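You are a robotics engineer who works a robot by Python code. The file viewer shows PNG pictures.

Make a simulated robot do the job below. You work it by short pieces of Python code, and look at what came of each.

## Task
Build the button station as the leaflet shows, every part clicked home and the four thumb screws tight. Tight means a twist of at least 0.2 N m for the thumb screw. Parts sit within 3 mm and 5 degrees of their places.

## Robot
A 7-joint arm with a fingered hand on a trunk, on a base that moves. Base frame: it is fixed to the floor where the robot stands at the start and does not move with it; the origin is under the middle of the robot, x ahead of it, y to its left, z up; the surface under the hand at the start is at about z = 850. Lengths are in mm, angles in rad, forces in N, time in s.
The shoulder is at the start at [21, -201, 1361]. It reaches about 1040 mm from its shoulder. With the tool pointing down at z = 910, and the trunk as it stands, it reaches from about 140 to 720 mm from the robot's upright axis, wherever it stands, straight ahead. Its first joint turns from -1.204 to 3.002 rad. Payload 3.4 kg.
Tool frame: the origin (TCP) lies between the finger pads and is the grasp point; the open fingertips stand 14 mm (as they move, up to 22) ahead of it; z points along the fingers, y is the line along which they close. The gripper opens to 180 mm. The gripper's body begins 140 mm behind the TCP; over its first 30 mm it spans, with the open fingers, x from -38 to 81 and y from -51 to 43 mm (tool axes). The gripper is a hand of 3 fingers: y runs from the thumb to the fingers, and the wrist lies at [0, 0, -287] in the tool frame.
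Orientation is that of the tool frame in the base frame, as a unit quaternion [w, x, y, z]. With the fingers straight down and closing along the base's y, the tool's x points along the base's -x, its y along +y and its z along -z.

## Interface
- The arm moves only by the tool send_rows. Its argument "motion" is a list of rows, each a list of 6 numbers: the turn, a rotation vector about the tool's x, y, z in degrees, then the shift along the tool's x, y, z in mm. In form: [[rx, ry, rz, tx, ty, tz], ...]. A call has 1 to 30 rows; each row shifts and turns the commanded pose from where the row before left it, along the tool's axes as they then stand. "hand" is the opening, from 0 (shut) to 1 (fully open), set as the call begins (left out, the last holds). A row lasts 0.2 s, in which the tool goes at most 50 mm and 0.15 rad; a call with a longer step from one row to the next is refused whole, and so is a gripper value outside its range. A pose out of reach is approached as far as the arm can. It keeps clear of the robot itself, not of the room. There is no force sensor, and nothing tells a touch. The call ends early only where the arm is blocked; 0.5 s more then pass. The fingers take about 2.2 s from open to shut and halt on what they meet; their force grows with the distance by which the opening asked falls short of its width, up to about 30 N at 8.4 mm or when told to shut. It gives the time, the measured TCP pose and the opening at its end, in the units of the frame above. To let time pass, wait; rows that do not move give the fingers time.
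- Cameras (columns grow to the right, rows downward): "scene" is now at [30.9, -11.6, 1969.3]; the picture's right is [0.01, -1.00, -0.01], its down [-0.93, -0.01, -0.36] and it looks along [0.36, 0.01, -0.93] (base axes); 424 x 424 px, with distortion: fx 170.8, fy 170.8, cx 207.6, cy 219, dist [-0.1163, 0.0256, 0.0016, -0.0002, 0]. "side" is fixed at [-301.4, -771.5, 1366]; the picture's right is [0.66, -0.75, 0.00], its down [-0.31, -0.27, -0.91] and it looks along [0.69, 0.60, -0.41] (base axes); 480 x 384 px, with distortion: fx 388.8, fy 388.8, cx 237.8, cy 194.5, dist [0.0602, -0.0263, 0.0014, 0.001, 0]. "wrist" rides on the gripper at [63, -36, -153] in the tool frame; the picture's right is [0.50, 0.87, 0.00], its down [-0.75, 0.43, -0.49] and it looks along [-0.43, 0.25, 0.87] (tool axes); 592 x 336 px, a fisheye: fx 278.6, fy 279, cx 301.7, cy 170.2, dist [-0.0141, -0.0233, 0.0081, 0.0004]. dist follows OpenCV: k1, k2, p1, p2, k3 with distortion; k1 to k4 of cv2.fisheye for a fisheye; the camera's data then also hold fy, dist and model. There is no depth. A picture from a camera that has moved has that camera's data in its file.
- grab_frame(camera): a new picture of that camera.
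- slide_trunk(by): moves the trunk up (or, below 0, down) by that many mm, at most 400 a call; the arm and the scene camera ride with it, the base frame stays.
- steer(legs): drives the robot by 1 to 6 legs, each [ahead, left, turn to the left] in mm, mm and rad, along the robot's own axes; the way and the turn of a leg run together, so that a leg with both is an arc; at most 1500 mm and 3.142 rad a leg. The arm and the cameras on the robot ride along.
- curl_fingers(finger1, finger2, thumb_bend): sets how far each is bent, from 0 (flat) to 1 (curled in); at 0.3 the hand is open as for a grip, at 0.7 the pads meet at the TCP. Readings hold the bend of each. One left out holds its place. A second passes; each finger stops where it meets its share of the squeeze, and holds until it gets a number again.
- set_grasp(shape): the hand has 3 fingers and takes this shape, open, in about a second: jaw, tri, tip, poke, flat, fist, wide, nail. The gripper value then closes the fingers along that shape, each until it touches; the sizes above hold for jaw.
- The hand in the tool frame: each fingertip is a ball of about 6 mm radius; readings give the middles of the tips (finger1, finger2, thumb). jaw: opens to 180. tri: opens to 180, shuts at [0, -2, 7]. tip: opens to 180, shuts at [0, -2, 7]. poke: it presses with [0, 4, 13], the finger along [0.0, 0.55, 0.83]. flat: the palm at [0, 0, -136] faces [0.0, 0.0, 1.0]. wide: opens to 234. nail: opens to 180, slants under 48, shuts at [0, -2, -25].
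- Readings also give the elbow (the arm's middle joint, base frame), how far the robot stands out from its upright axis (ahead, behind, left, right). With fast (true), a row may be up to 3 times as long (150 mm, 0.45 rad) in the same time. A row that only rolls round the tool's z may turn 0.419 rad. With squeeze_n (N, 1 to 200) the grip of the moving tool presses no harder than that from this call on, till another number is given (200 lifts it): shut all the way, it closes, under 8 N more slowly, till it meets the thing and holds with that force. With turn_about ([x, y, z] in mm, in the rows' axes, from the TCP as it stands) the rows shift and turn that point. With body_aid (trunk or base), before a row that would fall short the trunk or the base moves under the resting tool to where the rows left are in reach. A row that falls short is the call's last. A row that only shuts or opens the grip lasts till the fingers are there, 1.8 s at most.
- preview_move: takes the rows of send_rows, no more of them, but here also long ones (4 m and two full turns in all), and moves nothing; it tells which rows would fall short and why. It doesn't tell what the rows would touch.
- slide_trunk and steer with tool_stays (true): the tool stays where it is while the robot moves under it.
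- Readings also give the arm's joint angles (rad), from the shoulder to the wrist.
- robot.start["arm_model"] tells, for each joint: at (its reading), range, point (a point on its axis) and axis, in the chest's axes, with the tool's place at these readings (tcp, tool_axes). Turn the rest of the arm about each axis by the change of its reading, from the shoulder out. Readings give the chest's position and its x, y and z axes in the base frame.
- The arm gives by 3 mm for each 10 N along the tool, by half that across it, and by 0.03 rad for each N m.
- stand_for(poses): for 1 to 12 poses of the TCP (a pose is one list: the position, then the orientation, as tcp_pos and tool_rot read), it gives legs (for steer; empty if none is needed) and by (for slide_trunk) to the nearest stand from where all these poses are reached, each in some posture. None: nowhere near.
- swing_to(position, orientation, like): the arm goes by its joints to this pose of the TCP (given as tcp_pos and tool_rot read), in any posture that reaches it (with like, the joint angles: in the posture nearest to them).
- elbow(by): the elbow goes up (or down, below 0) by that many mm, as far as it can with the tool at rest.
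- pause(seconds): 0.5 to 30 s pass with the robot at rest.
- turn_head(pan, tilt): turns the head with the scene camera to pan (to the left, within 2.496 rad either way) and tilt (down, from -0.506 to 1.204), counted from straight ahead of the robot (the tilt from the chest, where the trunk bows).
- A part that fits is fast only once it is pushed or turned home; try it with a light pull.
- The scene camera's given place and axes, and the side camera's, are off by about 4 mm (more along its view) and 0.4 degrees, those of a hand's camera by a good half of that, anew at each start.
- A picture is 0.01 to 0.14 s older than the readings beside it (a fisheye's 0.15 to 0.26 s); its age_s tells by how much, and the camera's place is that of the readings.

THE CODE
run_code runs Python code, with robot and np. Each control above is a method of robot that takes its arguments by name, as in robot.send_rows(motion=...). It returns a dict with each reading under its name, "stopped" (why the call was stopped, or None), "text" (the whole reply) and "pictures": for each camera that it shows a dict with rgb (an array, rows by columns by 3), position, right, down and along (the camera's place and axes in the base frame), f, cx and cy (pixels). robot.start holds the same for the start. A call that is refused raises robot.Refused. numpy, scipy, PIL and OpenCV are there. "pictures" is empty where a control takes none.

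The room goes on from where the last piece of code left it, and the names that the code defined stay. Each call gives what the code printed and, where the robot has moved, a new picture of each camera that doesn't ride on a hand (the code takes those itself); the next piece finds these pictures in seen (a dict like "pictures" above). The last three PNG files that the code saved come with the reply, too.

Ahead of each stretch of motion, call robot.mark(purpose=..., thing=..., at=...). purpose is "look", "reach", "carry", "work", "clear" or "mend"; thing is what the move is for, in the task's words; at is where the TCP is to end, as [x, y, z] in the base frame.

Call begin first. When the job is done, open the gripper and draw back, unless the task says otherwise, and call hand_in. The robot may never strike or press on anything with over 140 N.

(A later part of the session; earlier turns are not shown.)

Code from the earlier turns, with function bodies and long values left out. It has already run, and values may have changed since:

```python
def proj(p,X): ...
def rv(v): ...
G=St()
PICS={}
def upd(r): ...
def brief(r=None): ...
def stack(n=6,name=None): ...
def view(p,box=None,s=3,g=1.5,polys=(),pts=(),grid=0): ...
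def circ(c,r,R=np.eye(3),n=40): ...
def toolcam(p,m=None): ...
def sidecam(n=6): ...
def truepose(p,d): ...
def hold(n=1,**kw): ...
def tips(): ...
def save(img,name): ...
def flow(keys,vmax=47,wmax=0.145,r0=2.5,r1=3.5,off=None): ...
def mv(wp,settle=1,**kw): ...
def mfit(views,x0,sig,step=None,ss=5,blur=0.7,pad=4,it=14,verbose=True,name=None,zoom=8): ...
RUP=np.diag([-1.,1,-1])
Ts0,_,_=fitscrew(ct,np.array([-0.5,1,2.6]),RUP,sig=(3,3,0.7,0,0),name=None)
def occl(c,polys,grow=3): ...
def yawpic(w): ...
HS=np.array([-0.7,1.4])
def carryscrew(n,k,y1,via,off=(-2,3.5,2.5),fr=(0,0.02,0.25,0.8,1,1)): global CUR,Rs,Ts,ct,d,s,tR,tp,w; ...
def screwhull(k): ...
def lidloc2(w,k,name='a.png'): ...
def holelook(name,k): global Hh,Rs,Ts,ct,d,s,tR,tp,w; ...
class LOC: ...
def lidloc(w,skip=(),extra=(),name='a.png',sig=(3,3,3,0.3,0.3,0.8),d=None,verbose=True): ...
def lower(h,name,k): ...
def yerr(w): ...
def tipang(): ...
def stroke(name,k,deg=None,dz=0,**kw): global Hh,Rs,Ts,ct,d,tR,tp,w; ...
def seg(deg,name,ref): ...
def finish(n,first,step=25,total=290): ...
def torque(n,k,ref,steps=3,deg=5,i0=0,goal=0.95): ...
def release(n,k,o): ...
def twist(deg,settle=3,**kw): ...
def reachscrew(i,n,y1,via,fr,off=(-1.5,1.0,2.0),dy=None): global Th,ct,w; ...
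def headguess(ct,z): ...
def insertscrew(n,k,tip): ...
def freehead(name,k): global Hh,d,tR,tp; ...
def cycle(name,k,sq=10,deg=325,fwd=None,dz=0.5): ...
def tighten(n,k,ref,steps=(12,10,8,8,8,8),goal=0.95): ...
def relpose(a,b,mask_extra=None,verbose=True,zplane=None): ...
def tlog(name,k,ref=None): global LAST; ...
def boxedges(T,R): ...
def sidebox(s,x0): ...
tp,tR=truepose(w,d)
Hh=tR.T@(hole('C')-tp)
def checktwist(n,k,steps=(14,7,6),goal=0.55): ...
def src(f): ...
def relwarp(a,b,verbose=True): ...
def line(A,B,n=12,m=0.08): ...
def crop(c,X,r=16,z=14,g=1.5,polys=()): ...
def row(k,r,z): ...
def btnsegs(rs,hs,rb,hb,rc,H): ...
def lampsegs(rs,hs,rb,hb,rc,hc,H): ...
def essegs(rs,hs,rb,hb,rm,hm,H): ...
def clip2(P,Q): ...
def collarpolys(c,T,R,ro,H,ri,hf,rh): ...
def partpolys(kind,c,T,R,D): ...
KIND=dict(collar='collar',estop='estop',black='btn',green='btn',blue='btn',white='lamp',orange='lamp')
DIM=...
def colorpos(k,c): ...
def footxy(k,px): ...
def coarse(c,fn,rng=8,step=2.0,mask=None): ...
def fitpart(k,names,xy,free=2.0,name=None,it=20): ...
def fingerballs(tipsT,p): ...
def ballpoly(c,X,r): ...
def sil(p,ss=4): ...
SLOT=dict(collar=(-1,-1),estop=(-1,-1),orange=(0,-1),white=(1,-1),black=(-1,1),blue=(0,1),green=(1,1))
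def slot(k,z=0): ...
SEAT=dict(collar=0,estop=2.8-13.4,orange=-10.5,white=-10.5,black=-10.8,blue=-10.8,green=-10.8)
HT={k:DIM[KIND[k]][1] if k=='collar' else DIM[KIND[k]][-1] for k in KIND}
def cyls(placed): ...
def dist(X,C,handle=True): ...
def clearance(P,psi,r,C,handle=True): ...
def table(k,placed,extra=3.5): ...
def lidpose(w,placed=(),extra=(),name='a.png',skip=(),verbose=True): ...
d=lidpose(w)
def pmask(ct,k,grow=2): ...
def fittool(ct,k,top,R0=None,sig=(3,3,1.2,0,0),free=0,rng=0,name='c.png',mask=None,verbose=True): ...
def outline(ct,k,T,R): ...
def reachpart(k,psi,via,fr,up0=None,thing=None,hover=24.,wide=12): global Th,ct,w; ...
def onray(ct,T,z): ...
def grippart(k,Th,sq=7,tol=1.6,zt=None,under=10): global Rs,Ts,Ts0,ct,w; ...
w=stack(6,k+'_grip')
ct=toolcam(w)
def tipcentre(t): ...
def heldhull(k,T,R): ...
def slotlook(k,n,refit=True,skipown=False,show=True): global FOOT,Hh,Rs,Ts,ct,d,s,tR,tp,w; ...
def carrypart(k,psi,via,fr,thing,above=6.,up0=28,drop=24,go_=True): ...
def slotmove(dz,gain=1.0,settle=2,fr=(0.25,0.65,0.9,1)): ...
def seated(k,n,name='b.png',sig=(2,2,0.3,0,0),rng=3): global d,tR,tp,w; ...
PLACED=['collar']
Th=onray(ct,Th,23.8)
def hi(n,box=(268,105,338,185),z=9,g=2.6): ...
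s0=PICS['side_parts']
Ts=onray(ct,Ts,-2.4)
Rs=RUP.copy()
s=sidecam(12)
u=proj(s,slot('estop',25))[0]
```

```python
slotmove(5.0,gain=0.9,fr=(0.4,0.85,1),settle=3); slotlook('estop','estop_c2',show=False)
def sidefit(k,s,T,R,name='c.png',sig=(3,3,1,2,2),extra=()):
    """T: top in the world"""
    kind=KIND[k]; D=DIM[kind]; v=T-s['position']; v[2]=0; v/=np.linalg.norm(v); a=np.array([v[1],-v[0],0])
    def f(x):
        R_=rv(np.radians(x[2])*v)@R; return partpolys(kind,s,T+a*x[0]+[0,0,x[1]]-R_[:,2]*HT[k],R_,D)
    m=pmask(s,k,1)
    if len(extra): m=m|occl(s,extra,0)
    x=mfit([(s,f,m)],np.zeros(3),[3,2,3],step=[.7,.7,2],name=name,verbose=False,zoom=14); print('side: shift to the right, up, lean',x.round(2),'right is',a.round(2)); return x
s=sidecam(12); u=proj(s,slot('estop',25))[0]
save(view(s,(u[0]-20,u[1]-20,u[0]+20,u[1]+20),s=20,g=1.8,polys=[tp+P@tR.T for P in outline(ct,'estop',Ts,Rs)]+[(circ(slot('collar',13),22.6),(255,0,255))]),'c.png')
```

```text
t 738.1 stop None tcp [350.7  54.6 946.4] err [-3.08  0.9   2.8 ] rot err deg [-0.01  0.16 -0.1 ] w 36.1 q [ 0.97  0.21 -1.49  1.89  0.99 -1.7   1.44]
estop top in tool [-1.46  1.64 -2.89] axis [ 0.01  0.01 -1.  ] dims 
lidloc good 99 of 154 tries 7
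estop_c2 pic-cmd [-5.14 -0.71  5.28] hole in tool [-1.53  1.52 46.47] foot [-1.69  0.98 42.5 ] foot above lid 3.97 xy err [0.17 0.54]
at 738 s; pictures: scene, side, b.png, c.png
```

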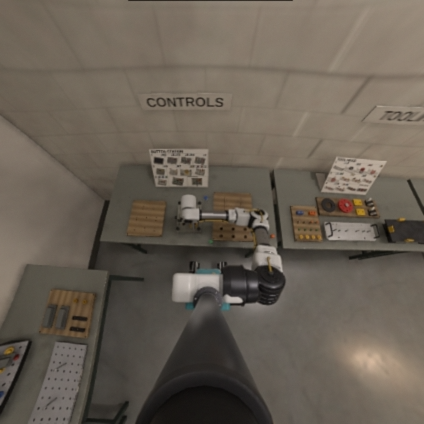

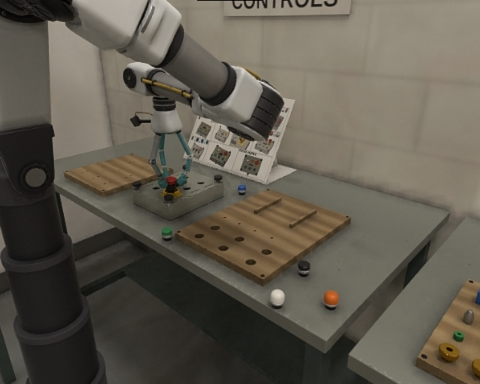

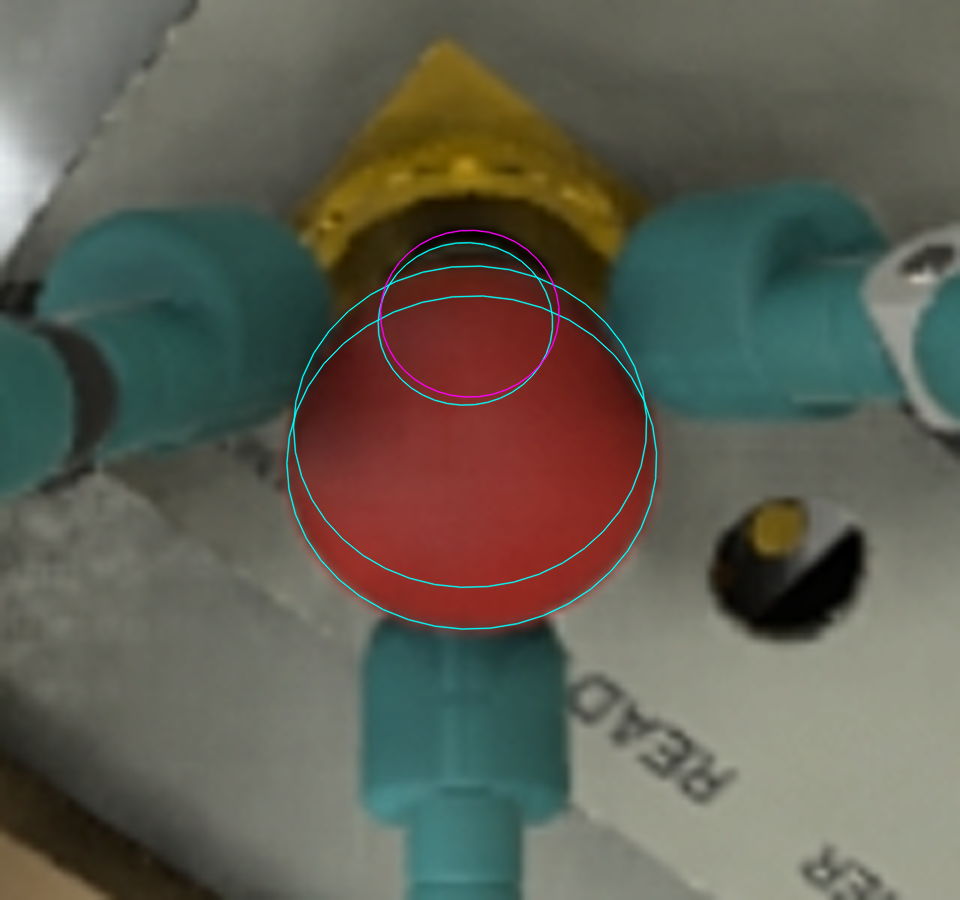

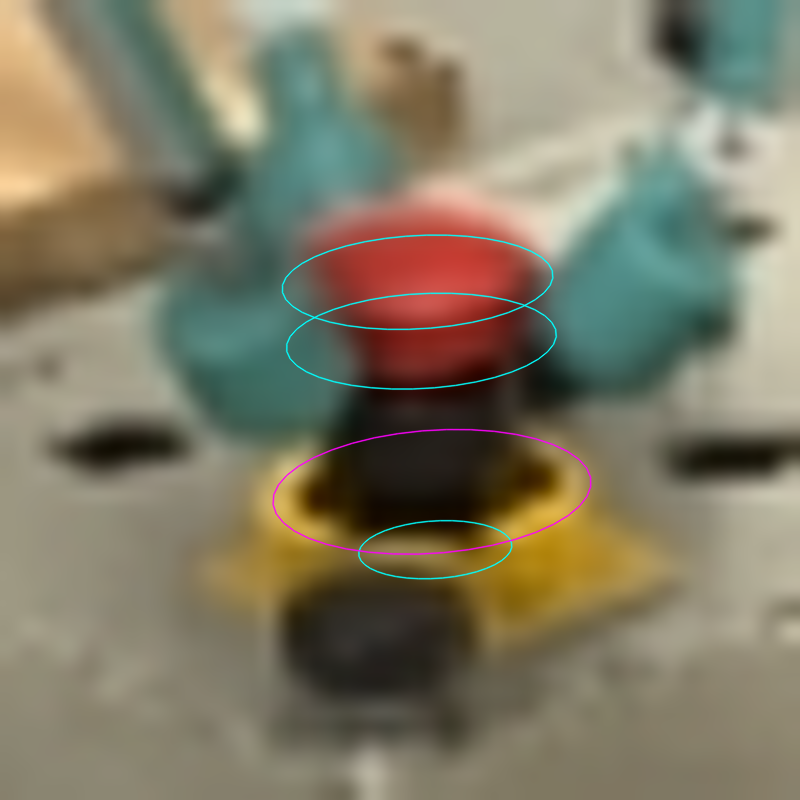

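```python
FREE=(tp-G.p)[2]
robot.mark(purpose='work',thing='red emergency stop',at=[round(float(a)) for a in slot('estop',32)])
slotmove(9.0,gain=0.5,fr=(0.15,0.4,0.65,0.88,1),settle=2); tips(); slotlook('estop','estop_c3',show=False); print('give',(tp-G.p)[2]-FREE)
```

```text
t 739.6 stop None tcp [351.   55.  937.2] err [-3.03  1.17  2.6 ] rot err deg [ 0.07  0.09 -0.1 ] w 34.1 q [ 0.96  0.21 -1.5   1.88  0.98 -1.68  1.44]
t 739.6 w 34.1 tips [[18.7, 10.4, 6.3], [-18.7, 10.5, 6.4], [0.4, -21.1, 6.2]]
estop top in tool [-1.29  0.91 -3.11] axis [ 0.01  0.01 -1.  ] dims 
lidloc good 85 of 154 tries 7
estop_c3 pic-cmd [-4.71 -0.83  4.75] hole in tool [-1.41  0.66 36.95] foot [-1.56  0.35 42.28] foot above lid -5.33 xy err [0.15 0.3 ]
give -0.5281730172622474
at 740 s; pictures: scene, side, b.png
```

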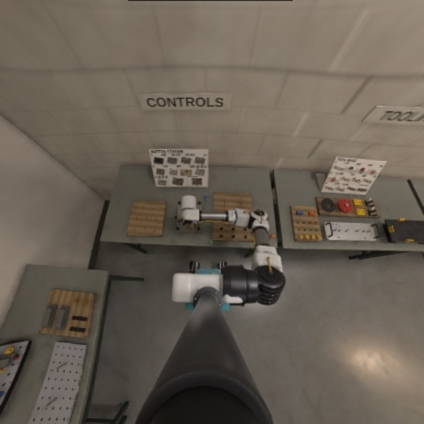

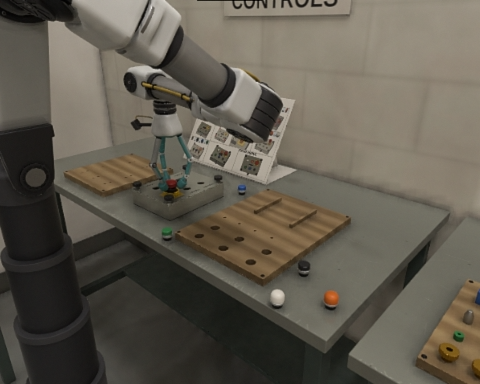

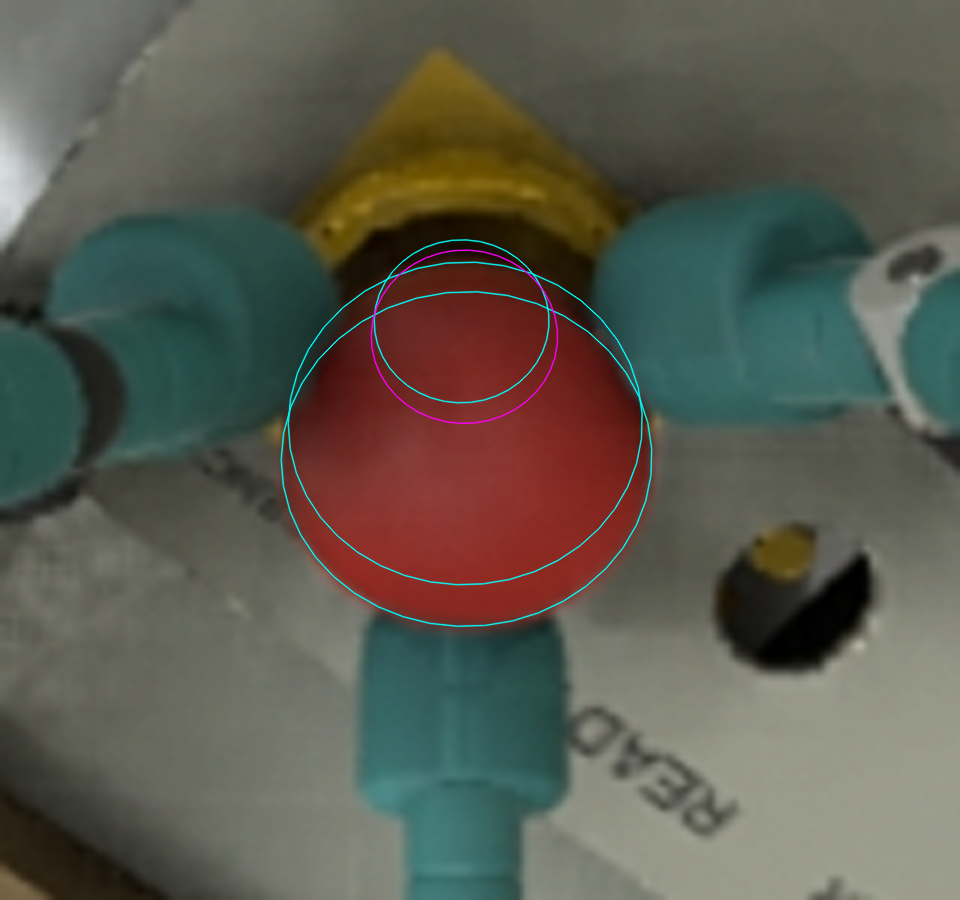

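```python
def push(k,n,dz,sq=None,rows=None,settle=2,hand=None):
    rows=rows or max(2,int(np.ceil(abs(dz)/2.2))); kw={}
    if sq: kw['squeeze_n']=sq
    if hand: kw['hand']=hand/180
    p0=G.p.copy(); mv([(p0-[0,0,dz*(i+1)/rows],G.R.copy()) for i in range(rows)],settle=settle,**kw); tips(); look2(k,n)
def look2(k,n):
    """height of the held part from its ray and the slot's axis"""
    global w,ct,d,tp,tR,Hh,Ts,Rs,TOP
    w=stack(6,n); ct=toolcam(w)
    d=lidpose(w,PLACED,extra=[heldhull(k,Ts,Rs)],name=None,skip=[SLOT[k]] if k!='estop' else [],verbose=False); tp,tR=truepose(w,d); Hh=tR.T@(slot(k)-tp)
    T,R=fittool(ct,k,Ts,R0=Rs,sig=(2,2,2,1,1),name=None,verbose=False)
    v=T-ct['position']; t=((Hh-ct['position'])[:2]@v[:2])/(v[:2]@v[:2]); Tr=ct['position']+t*v
    TOP=Hh[2]-T[2]; Ts,Rs=T,R
    print(n,'give',round((tp-G.p)[2]-FREE,2),'lid in tool',Hh.round(2),'top in tool',T.round(2),'top above lid: by size',round(TOP,2),'by ray',round(Hh[2]-Tr[2],2),'home would be',round(SEAT[k]+HT[k],1),'tilt',np.degrees(np.arccos(-R[2,2])).round(1))
    save(view(ct,(225,75,385,225),s=6,g=1.8,polys=outline(ct,k,Ts,Rs)),'b.png')
FREE=5.0
push('estop','estop_c4',10.5,sq=14)
```

```text
t 741.1 stop None tcp [351.2  53.8 929.9] err [-2.83 -0.03  5.8 ] rot err deg [ 0.07  0.09 -0.1 ] w 34.9 q [ 0.95  0.21 -1.5   1.86  0.97 -1.67  1.43]
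t 741.1 w 34.9 tips [[18.1, 10.1, 5.6], [-17.7, 9.9, 6.1], [0.4, -21.1, 6.2]]
estop_c4 give 2.77 lid in tool [-0.74  0.4  29.46] top in tool [-0.56  0.46 -6.61] top above lid: by size 36.07 by ray 35.82 home would be 34.8 tilt 3.5
at 741 s; pictures: scene, side, b.png
```

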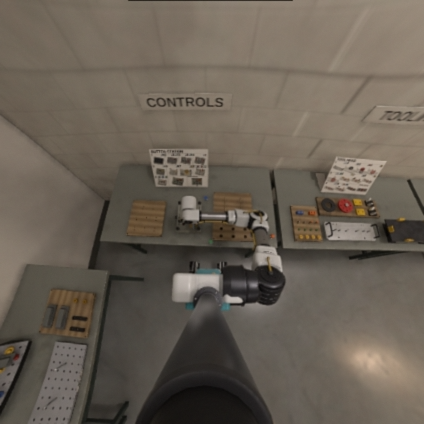

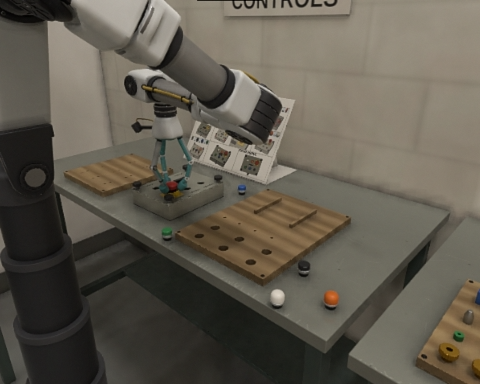

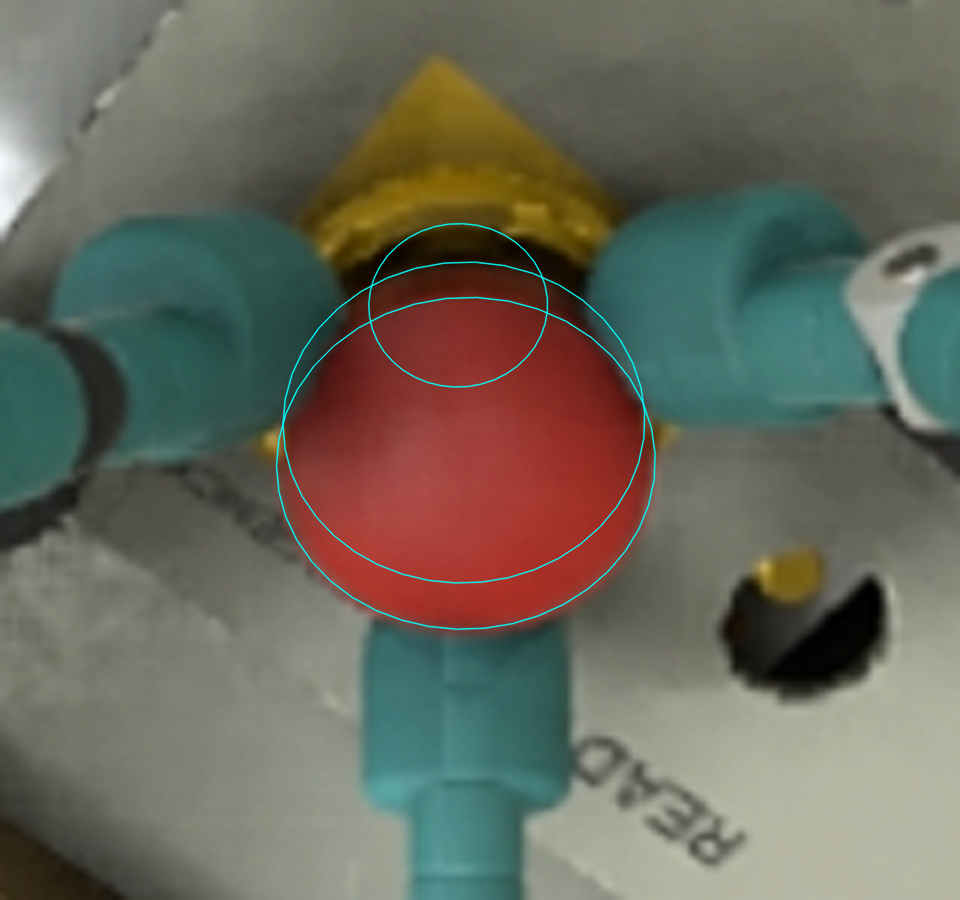

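```python
Rs=RUP.copy()
push('estop','estop_c5',-7.0)
relpose('estop_c4','estop_c5')
```

```text
t 742.4 stop None tcp [352.1  53.9 930.7] err [-1.93  0.07 -0.4 ] rot err deg [-0.01  0.16 -0.1 ] w 34.6 q [ 0.95  0.21 -1.5   1.87  0.97 -1.68  1.43]
t 742.4 w 34.6 tips [[18.1, 10.1, 5.6], [-17.7, 9.9, 6.1], [0.4, -21.1, 6.2]]
estop_c5 give -3.55 lid in tool [-0.73  0.45 30.15] top in tool [-0.55  0.37 -6.02] top above lid: by size 36.17 by ray 35.78 home would be 34.8 tilt 3.7
estop_c4 -> estop_c5 lid 104 [-0.04 -0.07  0.95  0.    0.13  0.03] sd yaw 0.017
estop_c4 -> estop_c5 fixed 78 [-0.24  0.02  0.79 -0.11  0.06  0.01] sd yaw 0.009
at 742 s; pictures: scene, side, b.png
```

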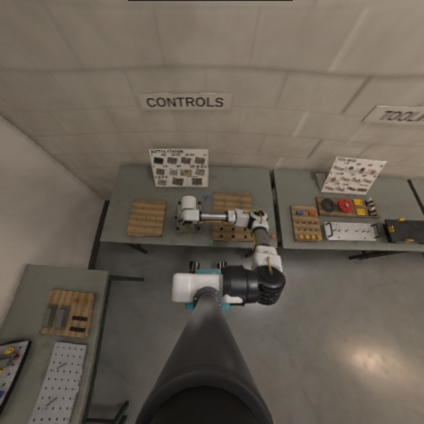

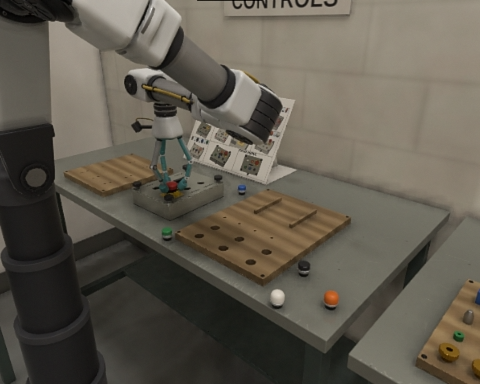

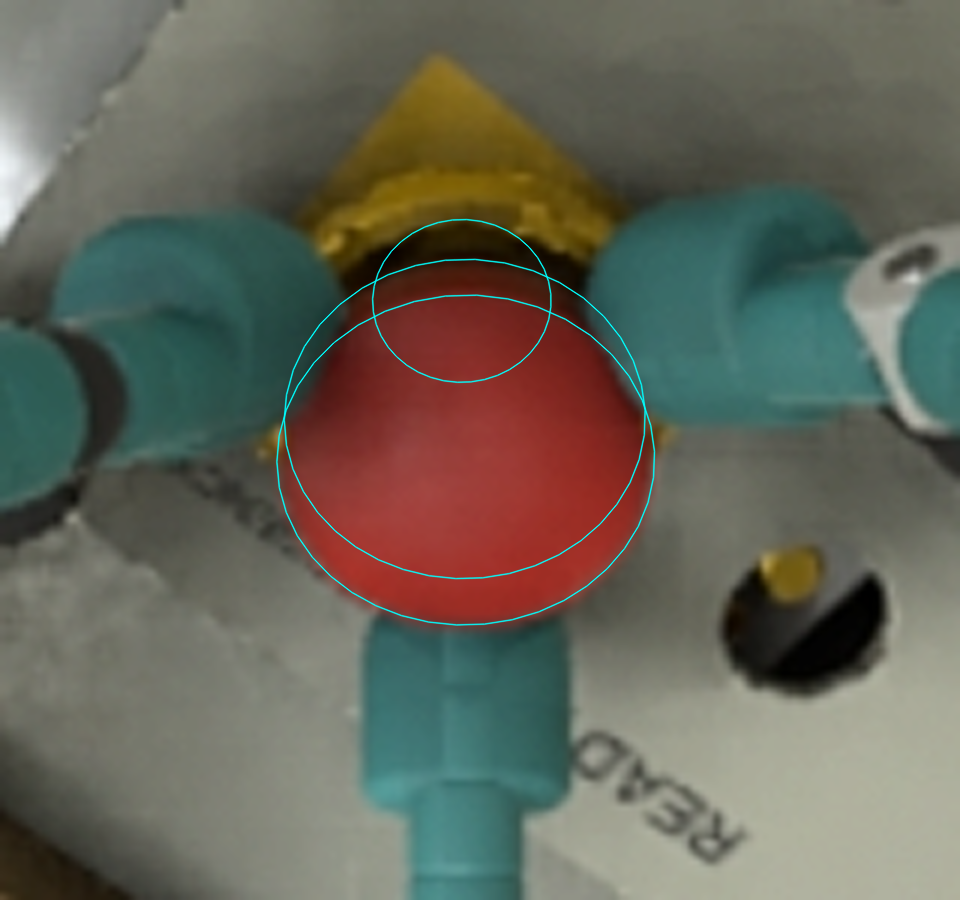

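```python
push('estop','estop_c6',-2.0,rows=1)
relpose('estop_c5','estop_c6')
```

```text
t 743.2 stop None tcp [351.8  54.6 935.7] err [-2.23  0.77  2.6 ] rot err deg [ 0.07  0.09 -0.02] w 34.6 q [ 0.95  0.21 -1.5   1.87  0.97 -1.68  1.43]
t 743.2 w 34.6 tips [[18.1, 10.1, 5.6], [-17.7, 9.9, 6.1], [0.4, -21.1, 6.2]]
estop_c6 give -4.47 lid in tool [-1.02  0.56 31.23] top in tool [-0.81  0.43 -5.47] top above lid: by size 36.7 by ray 36.21 home would be 34.8 tilt 4.7
estop_c5 -> estop_c6 lid 102 [0.07 0.14 0.62 0.06 0.02 0.08] sd yaw 0.013
estop_c5 -> estop_c6 fixed 80 [0.21 0.3  0.61 0.06 0.01 0.04] sd yaw 0.009
at 743 s; pictures: scene, side, b.png
```

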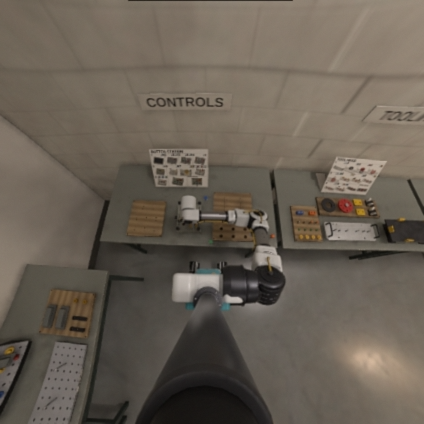

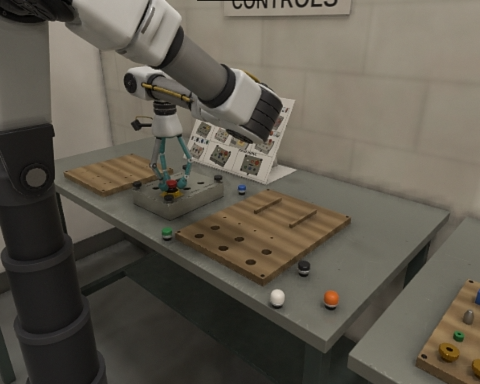

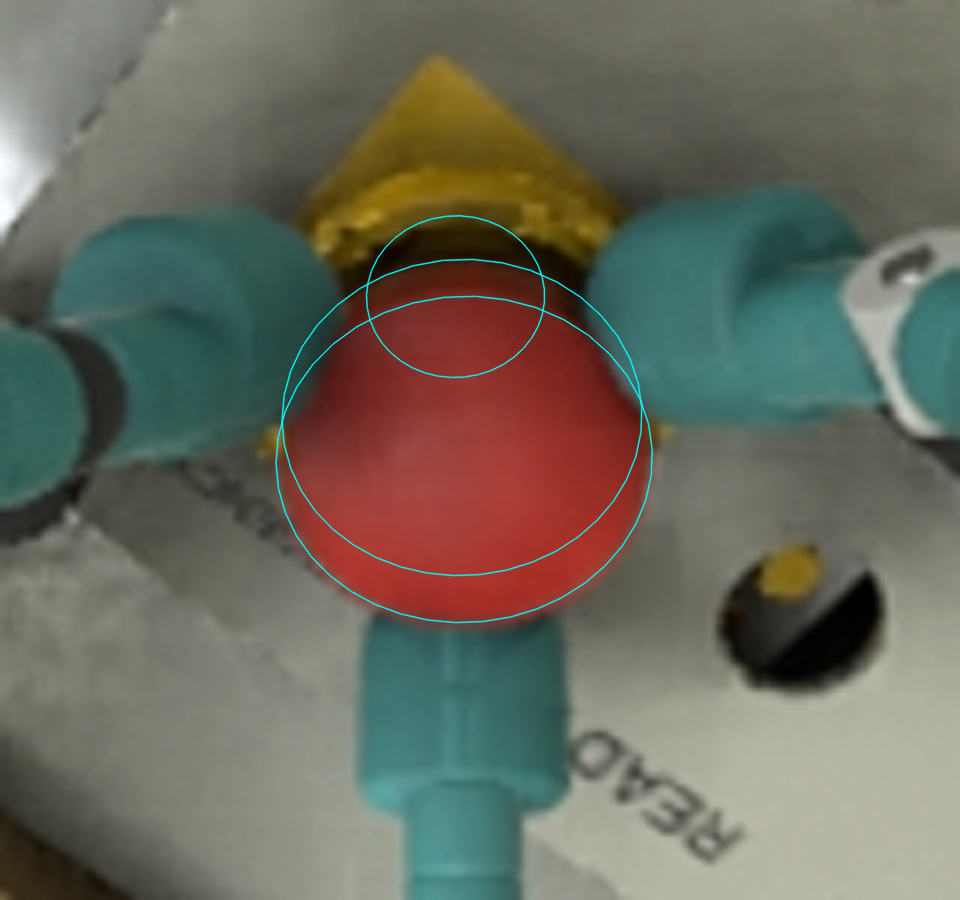

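```python
r=robot.pause(seconds=0.5); upd(r); brief(); Rs=RUP.copy(); look2('estop','estop_c7'); relpose('estop_c5','estop_c7')
s=sidecam(12); u=proj(s,slot('estop',25))[0]
save(view(s,(u[0]-45,u[1]-25,u[0]+55,u[1]+35),s=12,g=1.8),'c.png'); print(sidebox(s,[407.5,88.4,0.7]))
```

```text
t 743.7 stop None tcp [352.   54.4 935.3] err [-2.03  0.57  2.2 ] rot err deg [-0.01  0.16 -0.1 ] w 34.6 q [ 0.95  0.21 -1.5   1.87  0.97 -1.68  1.43]
estop_c7 give 0.25 lid in tool [-1.99  0.06 35.95] top in tool [-1.03  0.51 -5.37] top above lid: by size 41.32 by ray 40.11 home would be 34.8 tilt 2.2
estop_c5 -> estop_c7 lid 102 [ 0.27  1.1   4.96  0.15 -0.04  0.09] sd yaw 0.016
estop_c5 -> estop_c7 fixed 80 [ 0.23  1.5   4.46  0.02 -0.19  0.01] sd yaw 0.011
cedge [406.26  87.53  -0.67] sd [0.37 0.38 0.34] n 105 / 184 med 0.25
[406.26  87.53  -0.67]
at 744 s; pictures: scene, side, b.png, c.png
```

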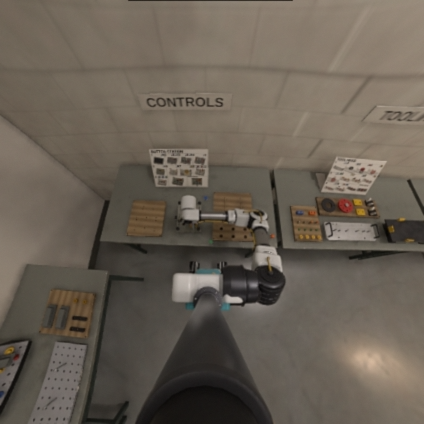

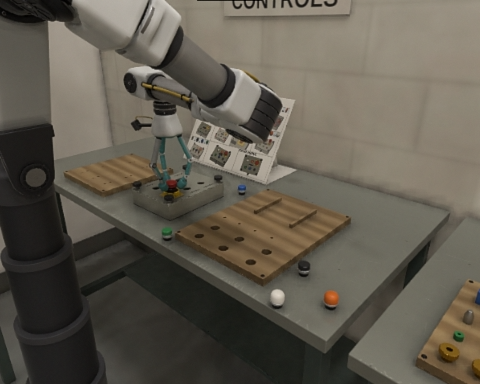

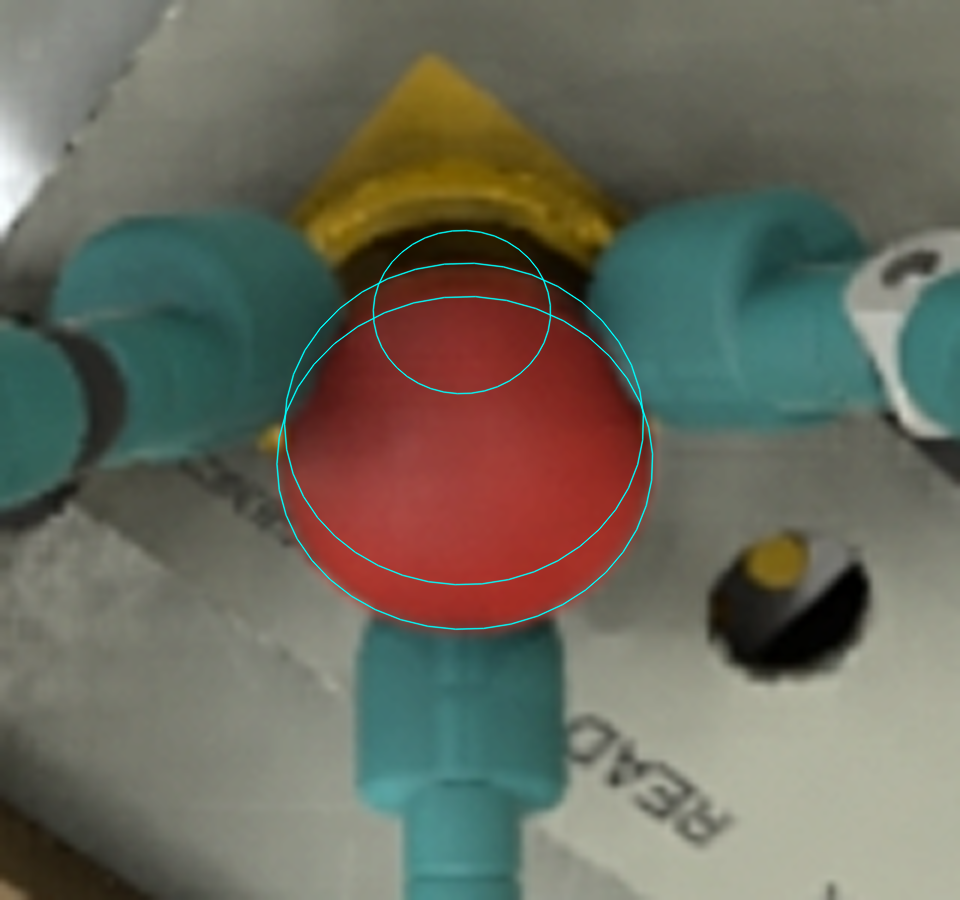

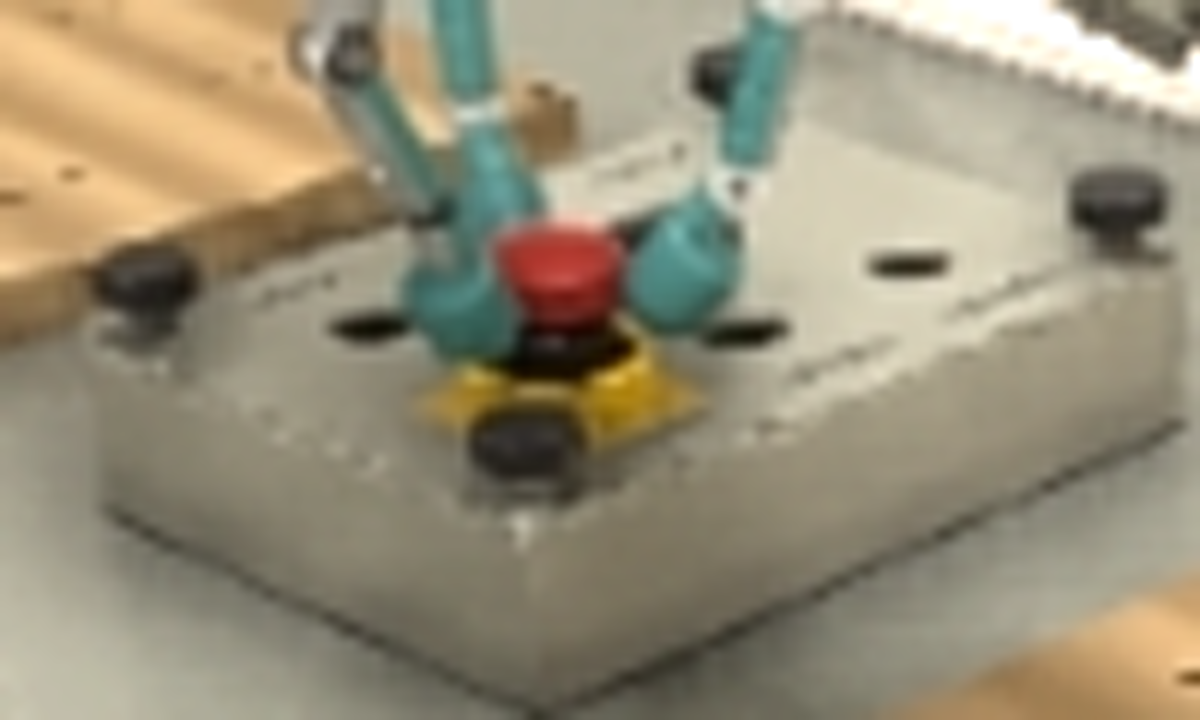

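```python
robot.mark(purpose='mend',thing='red emergency stop',at=[round(float(a)) for a in slot('estop',32)])
hold(1,hand=44/180); tips()
e=G.R@np.r_[(Hh-np.r_[HS,0])[:2],0]
mv([(G.p+e+[0,0,4.5],G.R.copy())],settle=2); Rs=RUP.copy(); Ts=np.r_[Hh[:2]*0+HS,-0.5]; look2('estop','estop_d0')
```

```text
t 744.9 w 43.0 tips [[23.7, 14.0, 6.8], [-23.7, 13.0, 6.4], [0.7, -27.5, 6.8]]
t 745.6 stop None tcp [350.4  54.  939.9] err [-2.53  1.67  2.3 ] rot err deg [-0.01  0.16 -0.1 ] w 42.7 q [ 0.95  0.22 -1.49  1.89  0.98 -1.69  1.44]
estop_d0 give -2.28 lid in tool [-0.6   1.23 37.92] top in tool [-0.17  1.03  0.27] top above lid: by size 37.65 by ray 36.68 home would be 34.8 tilt 3.3
at 746 s; pictures: scene, side, b.png
```

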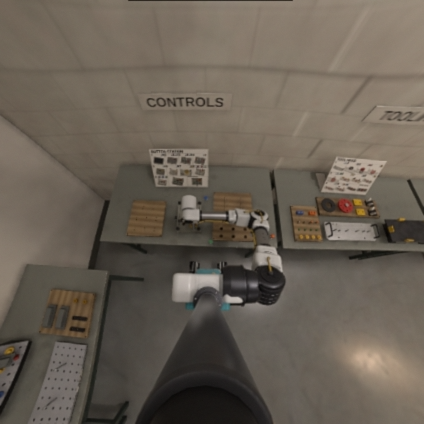

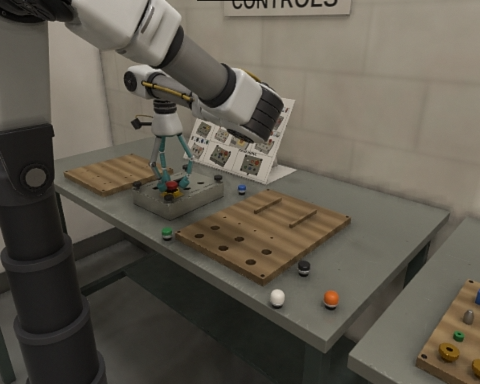

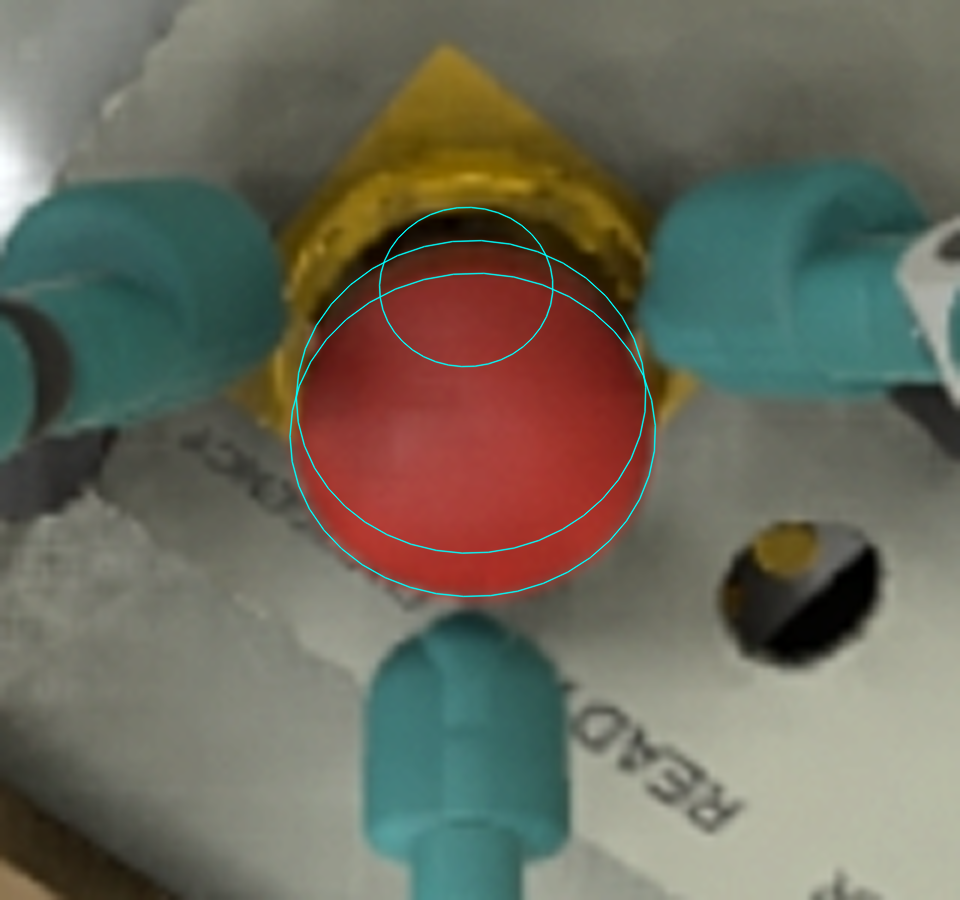

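```python
def height(k,n,guess=None):
    """top above the lid for an upright part on its slot's axis (one unknown), and by size"""
    w=PICS[n]; ct=toolcam(w); sv=(LOC.off.copy(),LOC.rot.copy())
    d=lidpose(w,list(set(PLACED)|{k}),name=None,verbose=False); LOC.off,LOC.rot=sv; tp,tR=truepose(w,d); H=tR.T@(slot(k)-tp); ax=tR.T[:,2]; R=tR.T
    kind=KIND[k]; D=DIM[kind]; m=pmask(ct,k); g=SEAT[k]+HT[k]+1 if guess is None else guess
    v=(H-ct['position']); side=np.cross(v,ax); side/=np.linalg.norm(side)
    def f(x):
        P=partpolys(kind,ct,H+ax*(x[0]-HT[k])+side*x[1],R,D)
        return P[2:] if kind=='estop' else P[1:]
    x=mfit([(ct,f,m)],[g,0],[4,1],step=[.6,.4],name=None,verbose=False,blur=0.6)
    print(n,'top above lid',x[0].round(2),'sideways',x[1].round(2),'lid in tool z',H[2].round(2)); return x[0]
for n,g in (('estop_c2',49),('estop_c3',40),('estop_c4',36),('estop_c5',36),('estop_c7',40),('estop_d0',37)): height('estop',n,g)
hold(1,hand=28/180,squeeze_n=16); tips()
Ts=np.r_[HS,0.0]; Rs=RUP.copy()
mv([(G.p+[0,0,h],G.R.copy()) for h in (3,8,13,15)],settle=2); slotlook('estop','estop_d1',show=False)
```

```text
estop_c2 top above lid 49.33 sideways -0.15 lid in tool z 46.38
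estop_c3 top above lid 40.08 sideways -0.23 lid in tool z 36.9
estop_c4 top above lid 35.46 sideways -0.04 lid in tool z 29.46
estop_c5 top above lid 35.34 sideways -0.05 lid in tool z 30.16
estop_c7 top above lid 39.51 sideways -1.09 lid in tool z 35.86
estop_d0 top above lid 35.79 sideways -0.06 lid in tool z 37.85
t 746.8 w 34.5 tips [[18.5, 11.2, 7.3], [-20.0, 11.5, 6.6], [0.0, -22.1, 6.0]]
t 748.1 stop None tcp [351.3  52.6 956.4] err [-1.63  0.27  3.8 ] rot err deg [ 0.07  0.09 -0.1 ] w 27.0 q [ 0.97  0.22 -1.47  1.91  1.   -1.72  1.45]
estop top in tool [ 4.19 -0.72  0.09] axis [ 0.02 -0.01 -1.  ] dims 
lidloc good 105 of 158 tries 7
estop_d1 pic-cmd [-4.51 -0.54  4.6 ] hole in tool [-0.3   1.76 54.8 ] foot [ 3.3  -0.45 45.48] foot above lid 9.32 xy err [-3.6   2.21]
at 748 s; pictures: scene, side, b.png
```

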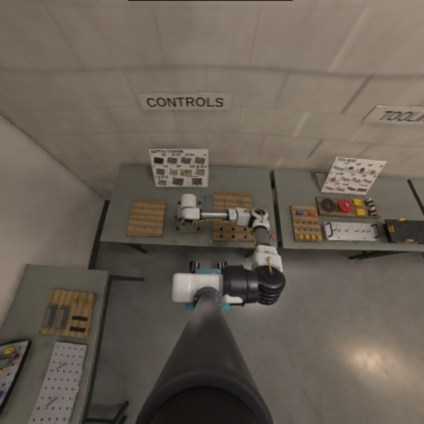

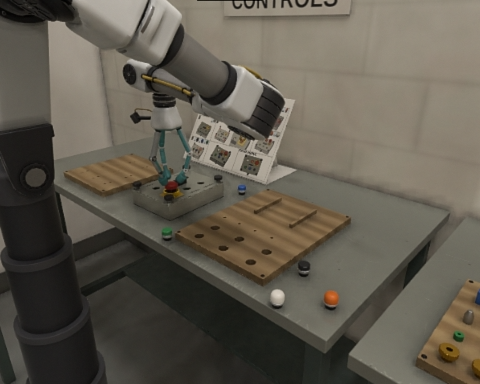

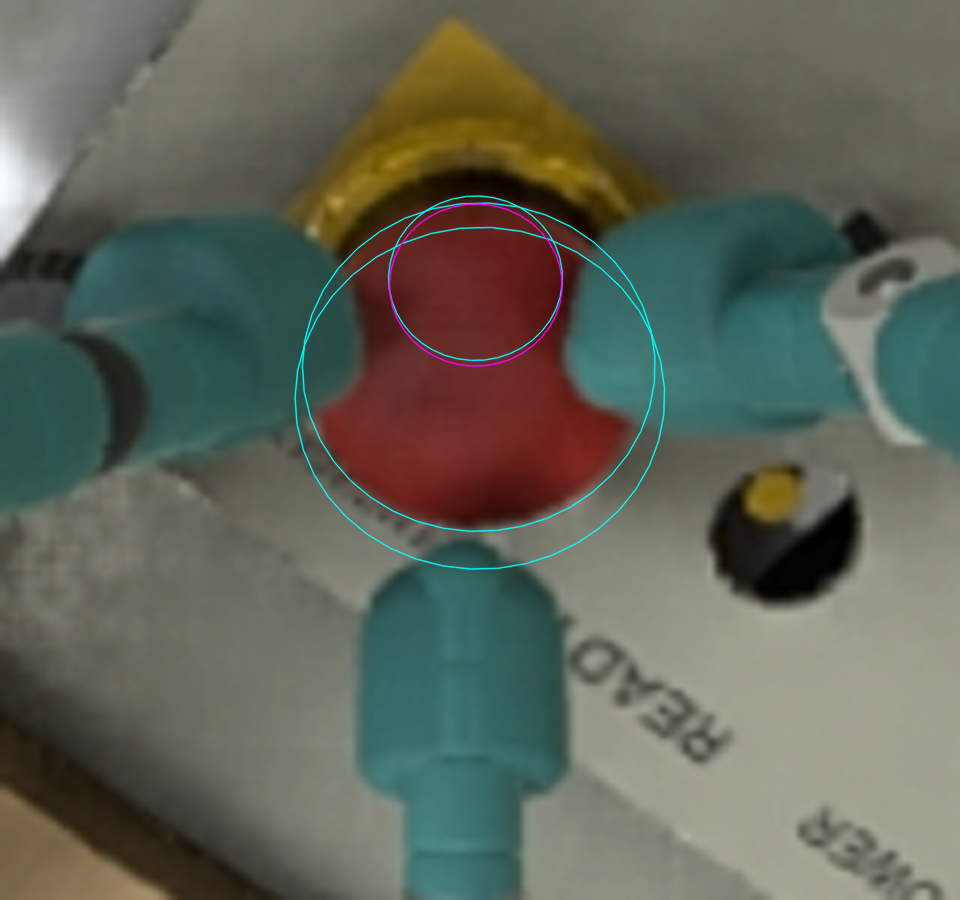

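```python
height('estop','estop_d1',36)
hold(1,hand=46/180)
e=G.R@np.r_[(Hh[:2]-[-1.0,1.2]),0]; p1=G.p+e-[0,0,22.4]
mv(flow([(G.p.copy(),G.R.copy()),(p1,G.R.copy())],vmax=9,r0=1.5,r1=2.5),settle=1)
hold(1,hand=30/180,squeeze_n=10); tips()
Ts=np.r_[HS,-2.5]; Rs=RUP.copy(); FREE=0; look2('estop','estop_e0'); height('estop','estop_e0',36)
```

```text
estop_d1 top above lid 36.01 sideways 0.35 lid in tool z 54.84
t 750.7 stop None tcp [351.6  54.2 933.2] err [-1.76  1.08  3.  ] rot err deg [-0.01  0.16 -0.1 ] w 45.4 q [ 0.96  0.21 -1.5   1.87  0.98 -1.68  1.43]
t 751.6 w 34.5 tips [[19.2, 10.4, 7.0], [-19.3, 13.0, 7.1], [0.1, -22.6, 6.4]]
estop_e0 give 5.45 lid in tool [-1.03  0.74 33.25] top in tool [-1.11  0.45 -4.78] top above lid: by size 38.03 by ray 37.87 home would be 34.8 tilt 3.6
estop_e0 top above lid 37.35 sideways 0.17 lid in tool z 33.3
at 752 s; pictures: scene, side, b.png
```

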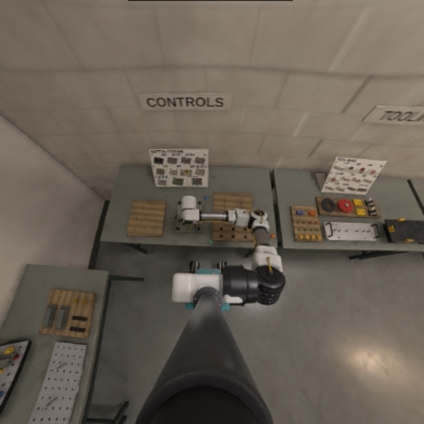

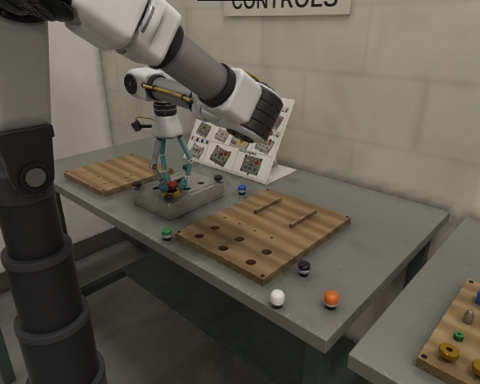

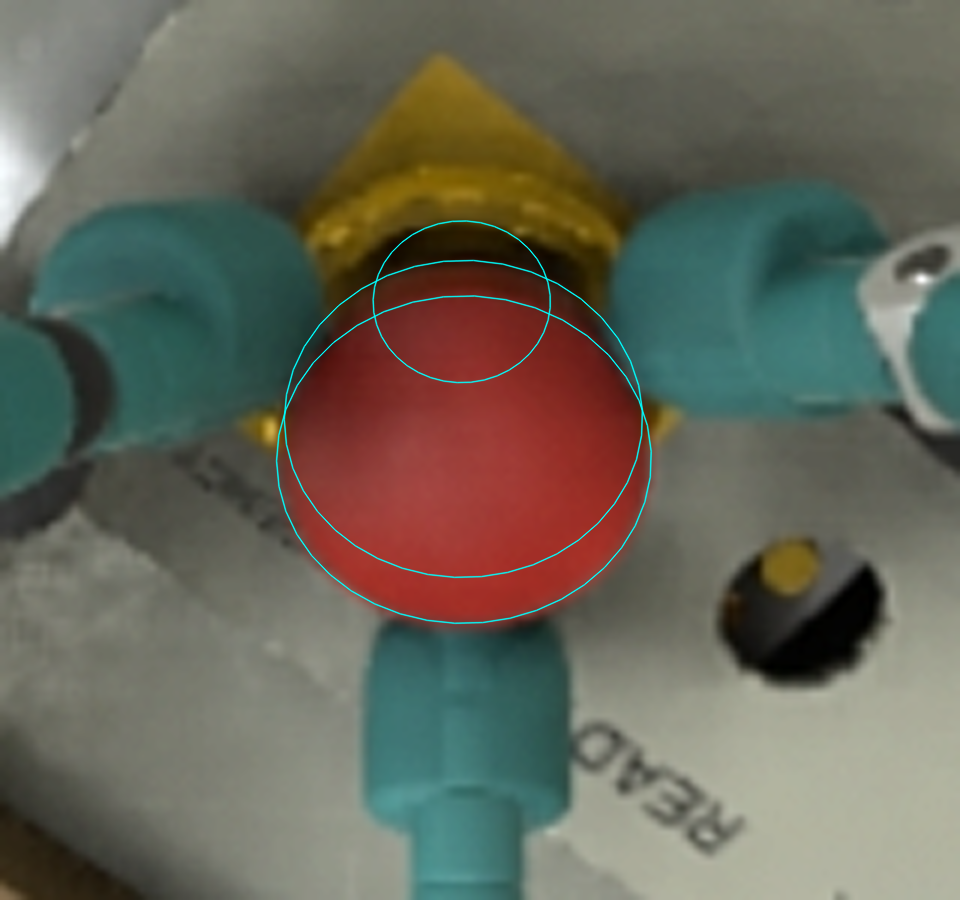

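```python
Ts=np.r_[Ts[:2],-4.0]; Rs=RUP.copy()
mv([(G.p+[0,0,h],G.R.copy()) for h in (3,8,14,18,19)],settle=3); tips(); slotlook('estop','estop_e1',show=False); height('estop','estop_e1',53)
```

```text
t 753.3 stop None tcp [351.7  54.1 952.9] err [-1.66  0.98  3.7 ] rot err deg [ 0.07  0.09 -0.1 ] w 34.5 q [ 0.97  0.21 -1.48  1.9   1.   -1.71  1.45]
t 753.3 w 34.5 tips [[19.2, 10.4, 7.0], [-19.3, 13.0, 7.1], [0.1, -22.6, 6.4]]
estop top in tool [-1.58  1.04 -3.67] axis [-0.    0.01 -1.  ] dims 
lidloc good 107 of 152 tries 1
estop_e1 pic-cmd [-4.15 -0.35  5.94] hole in tool [-1.06  1.05 52.74] foot [-1.53  0.43 41.72] foot above lid 11.01 xy err [0.47 0.62]
estop_e1 top above lid 56.54 sideways 0.03 lid in tool z 52.65
at 753 s; pictures: scene, side, b.png
```

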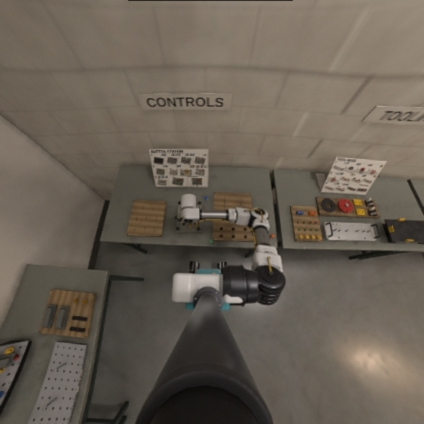

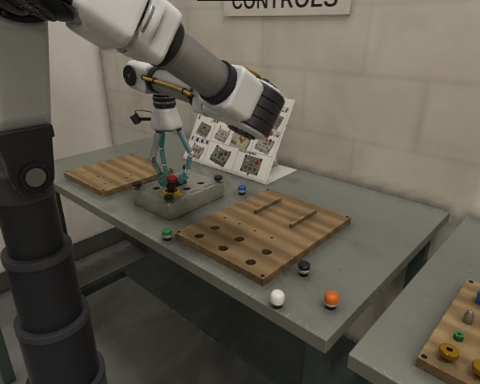

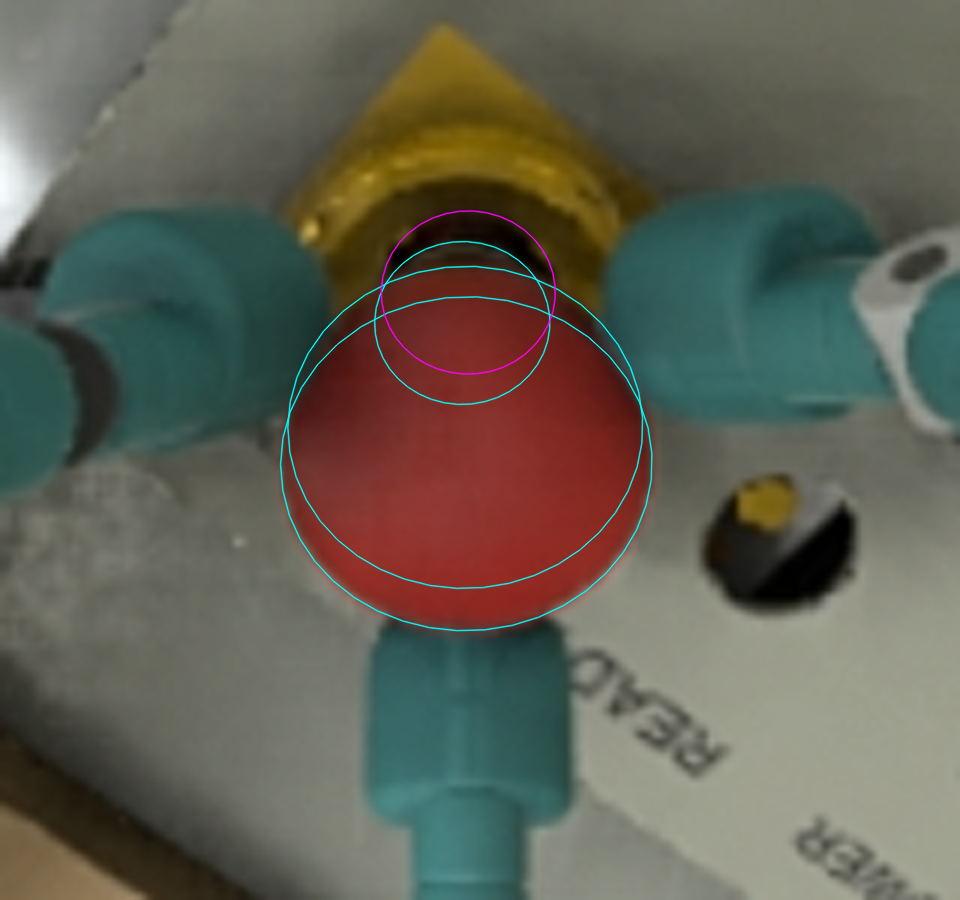

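```python
robot.mark(purpose='work',thing='red emergency stop',at=[round(float(a)) for a in slot('estop',32)])
slotmove(17.5,gain=0.5,fr=(0.12,0.35,0.55,0.72,0.88,1),settle=2); tips(); look2('estop','estop_e2'); height('estop','estop_e2',39)
```

```text
t 755.0 stop None tcp [350.2  54.5 935.3] err [-3.43  1.1   3.6 ] rot err deg [-0.01  0.16 -0.1 ] w 33.8 q [ 0.95  0.21 -1.5   1.87  0.98 -1.68  1.43]
t 755.0 w 33.8 tips [[18.3, 9.9, 6.2], [-19.2, 11.0, 6.3], [-1.2, -20.8, 6.5]]
estop_e2 give 5.76 lid in tool [-1.75  0.49 35.07] top in tool [-1.65  0.36 -5.29] top above lid: by size 40.35 by ray 40.05 home would be 34.8 tilt 4.9
estop_e2 top above lid 38.49 sideways -0.1 lid in tool z 34.99
at 755 s; pictures: scene, side, b.png
```

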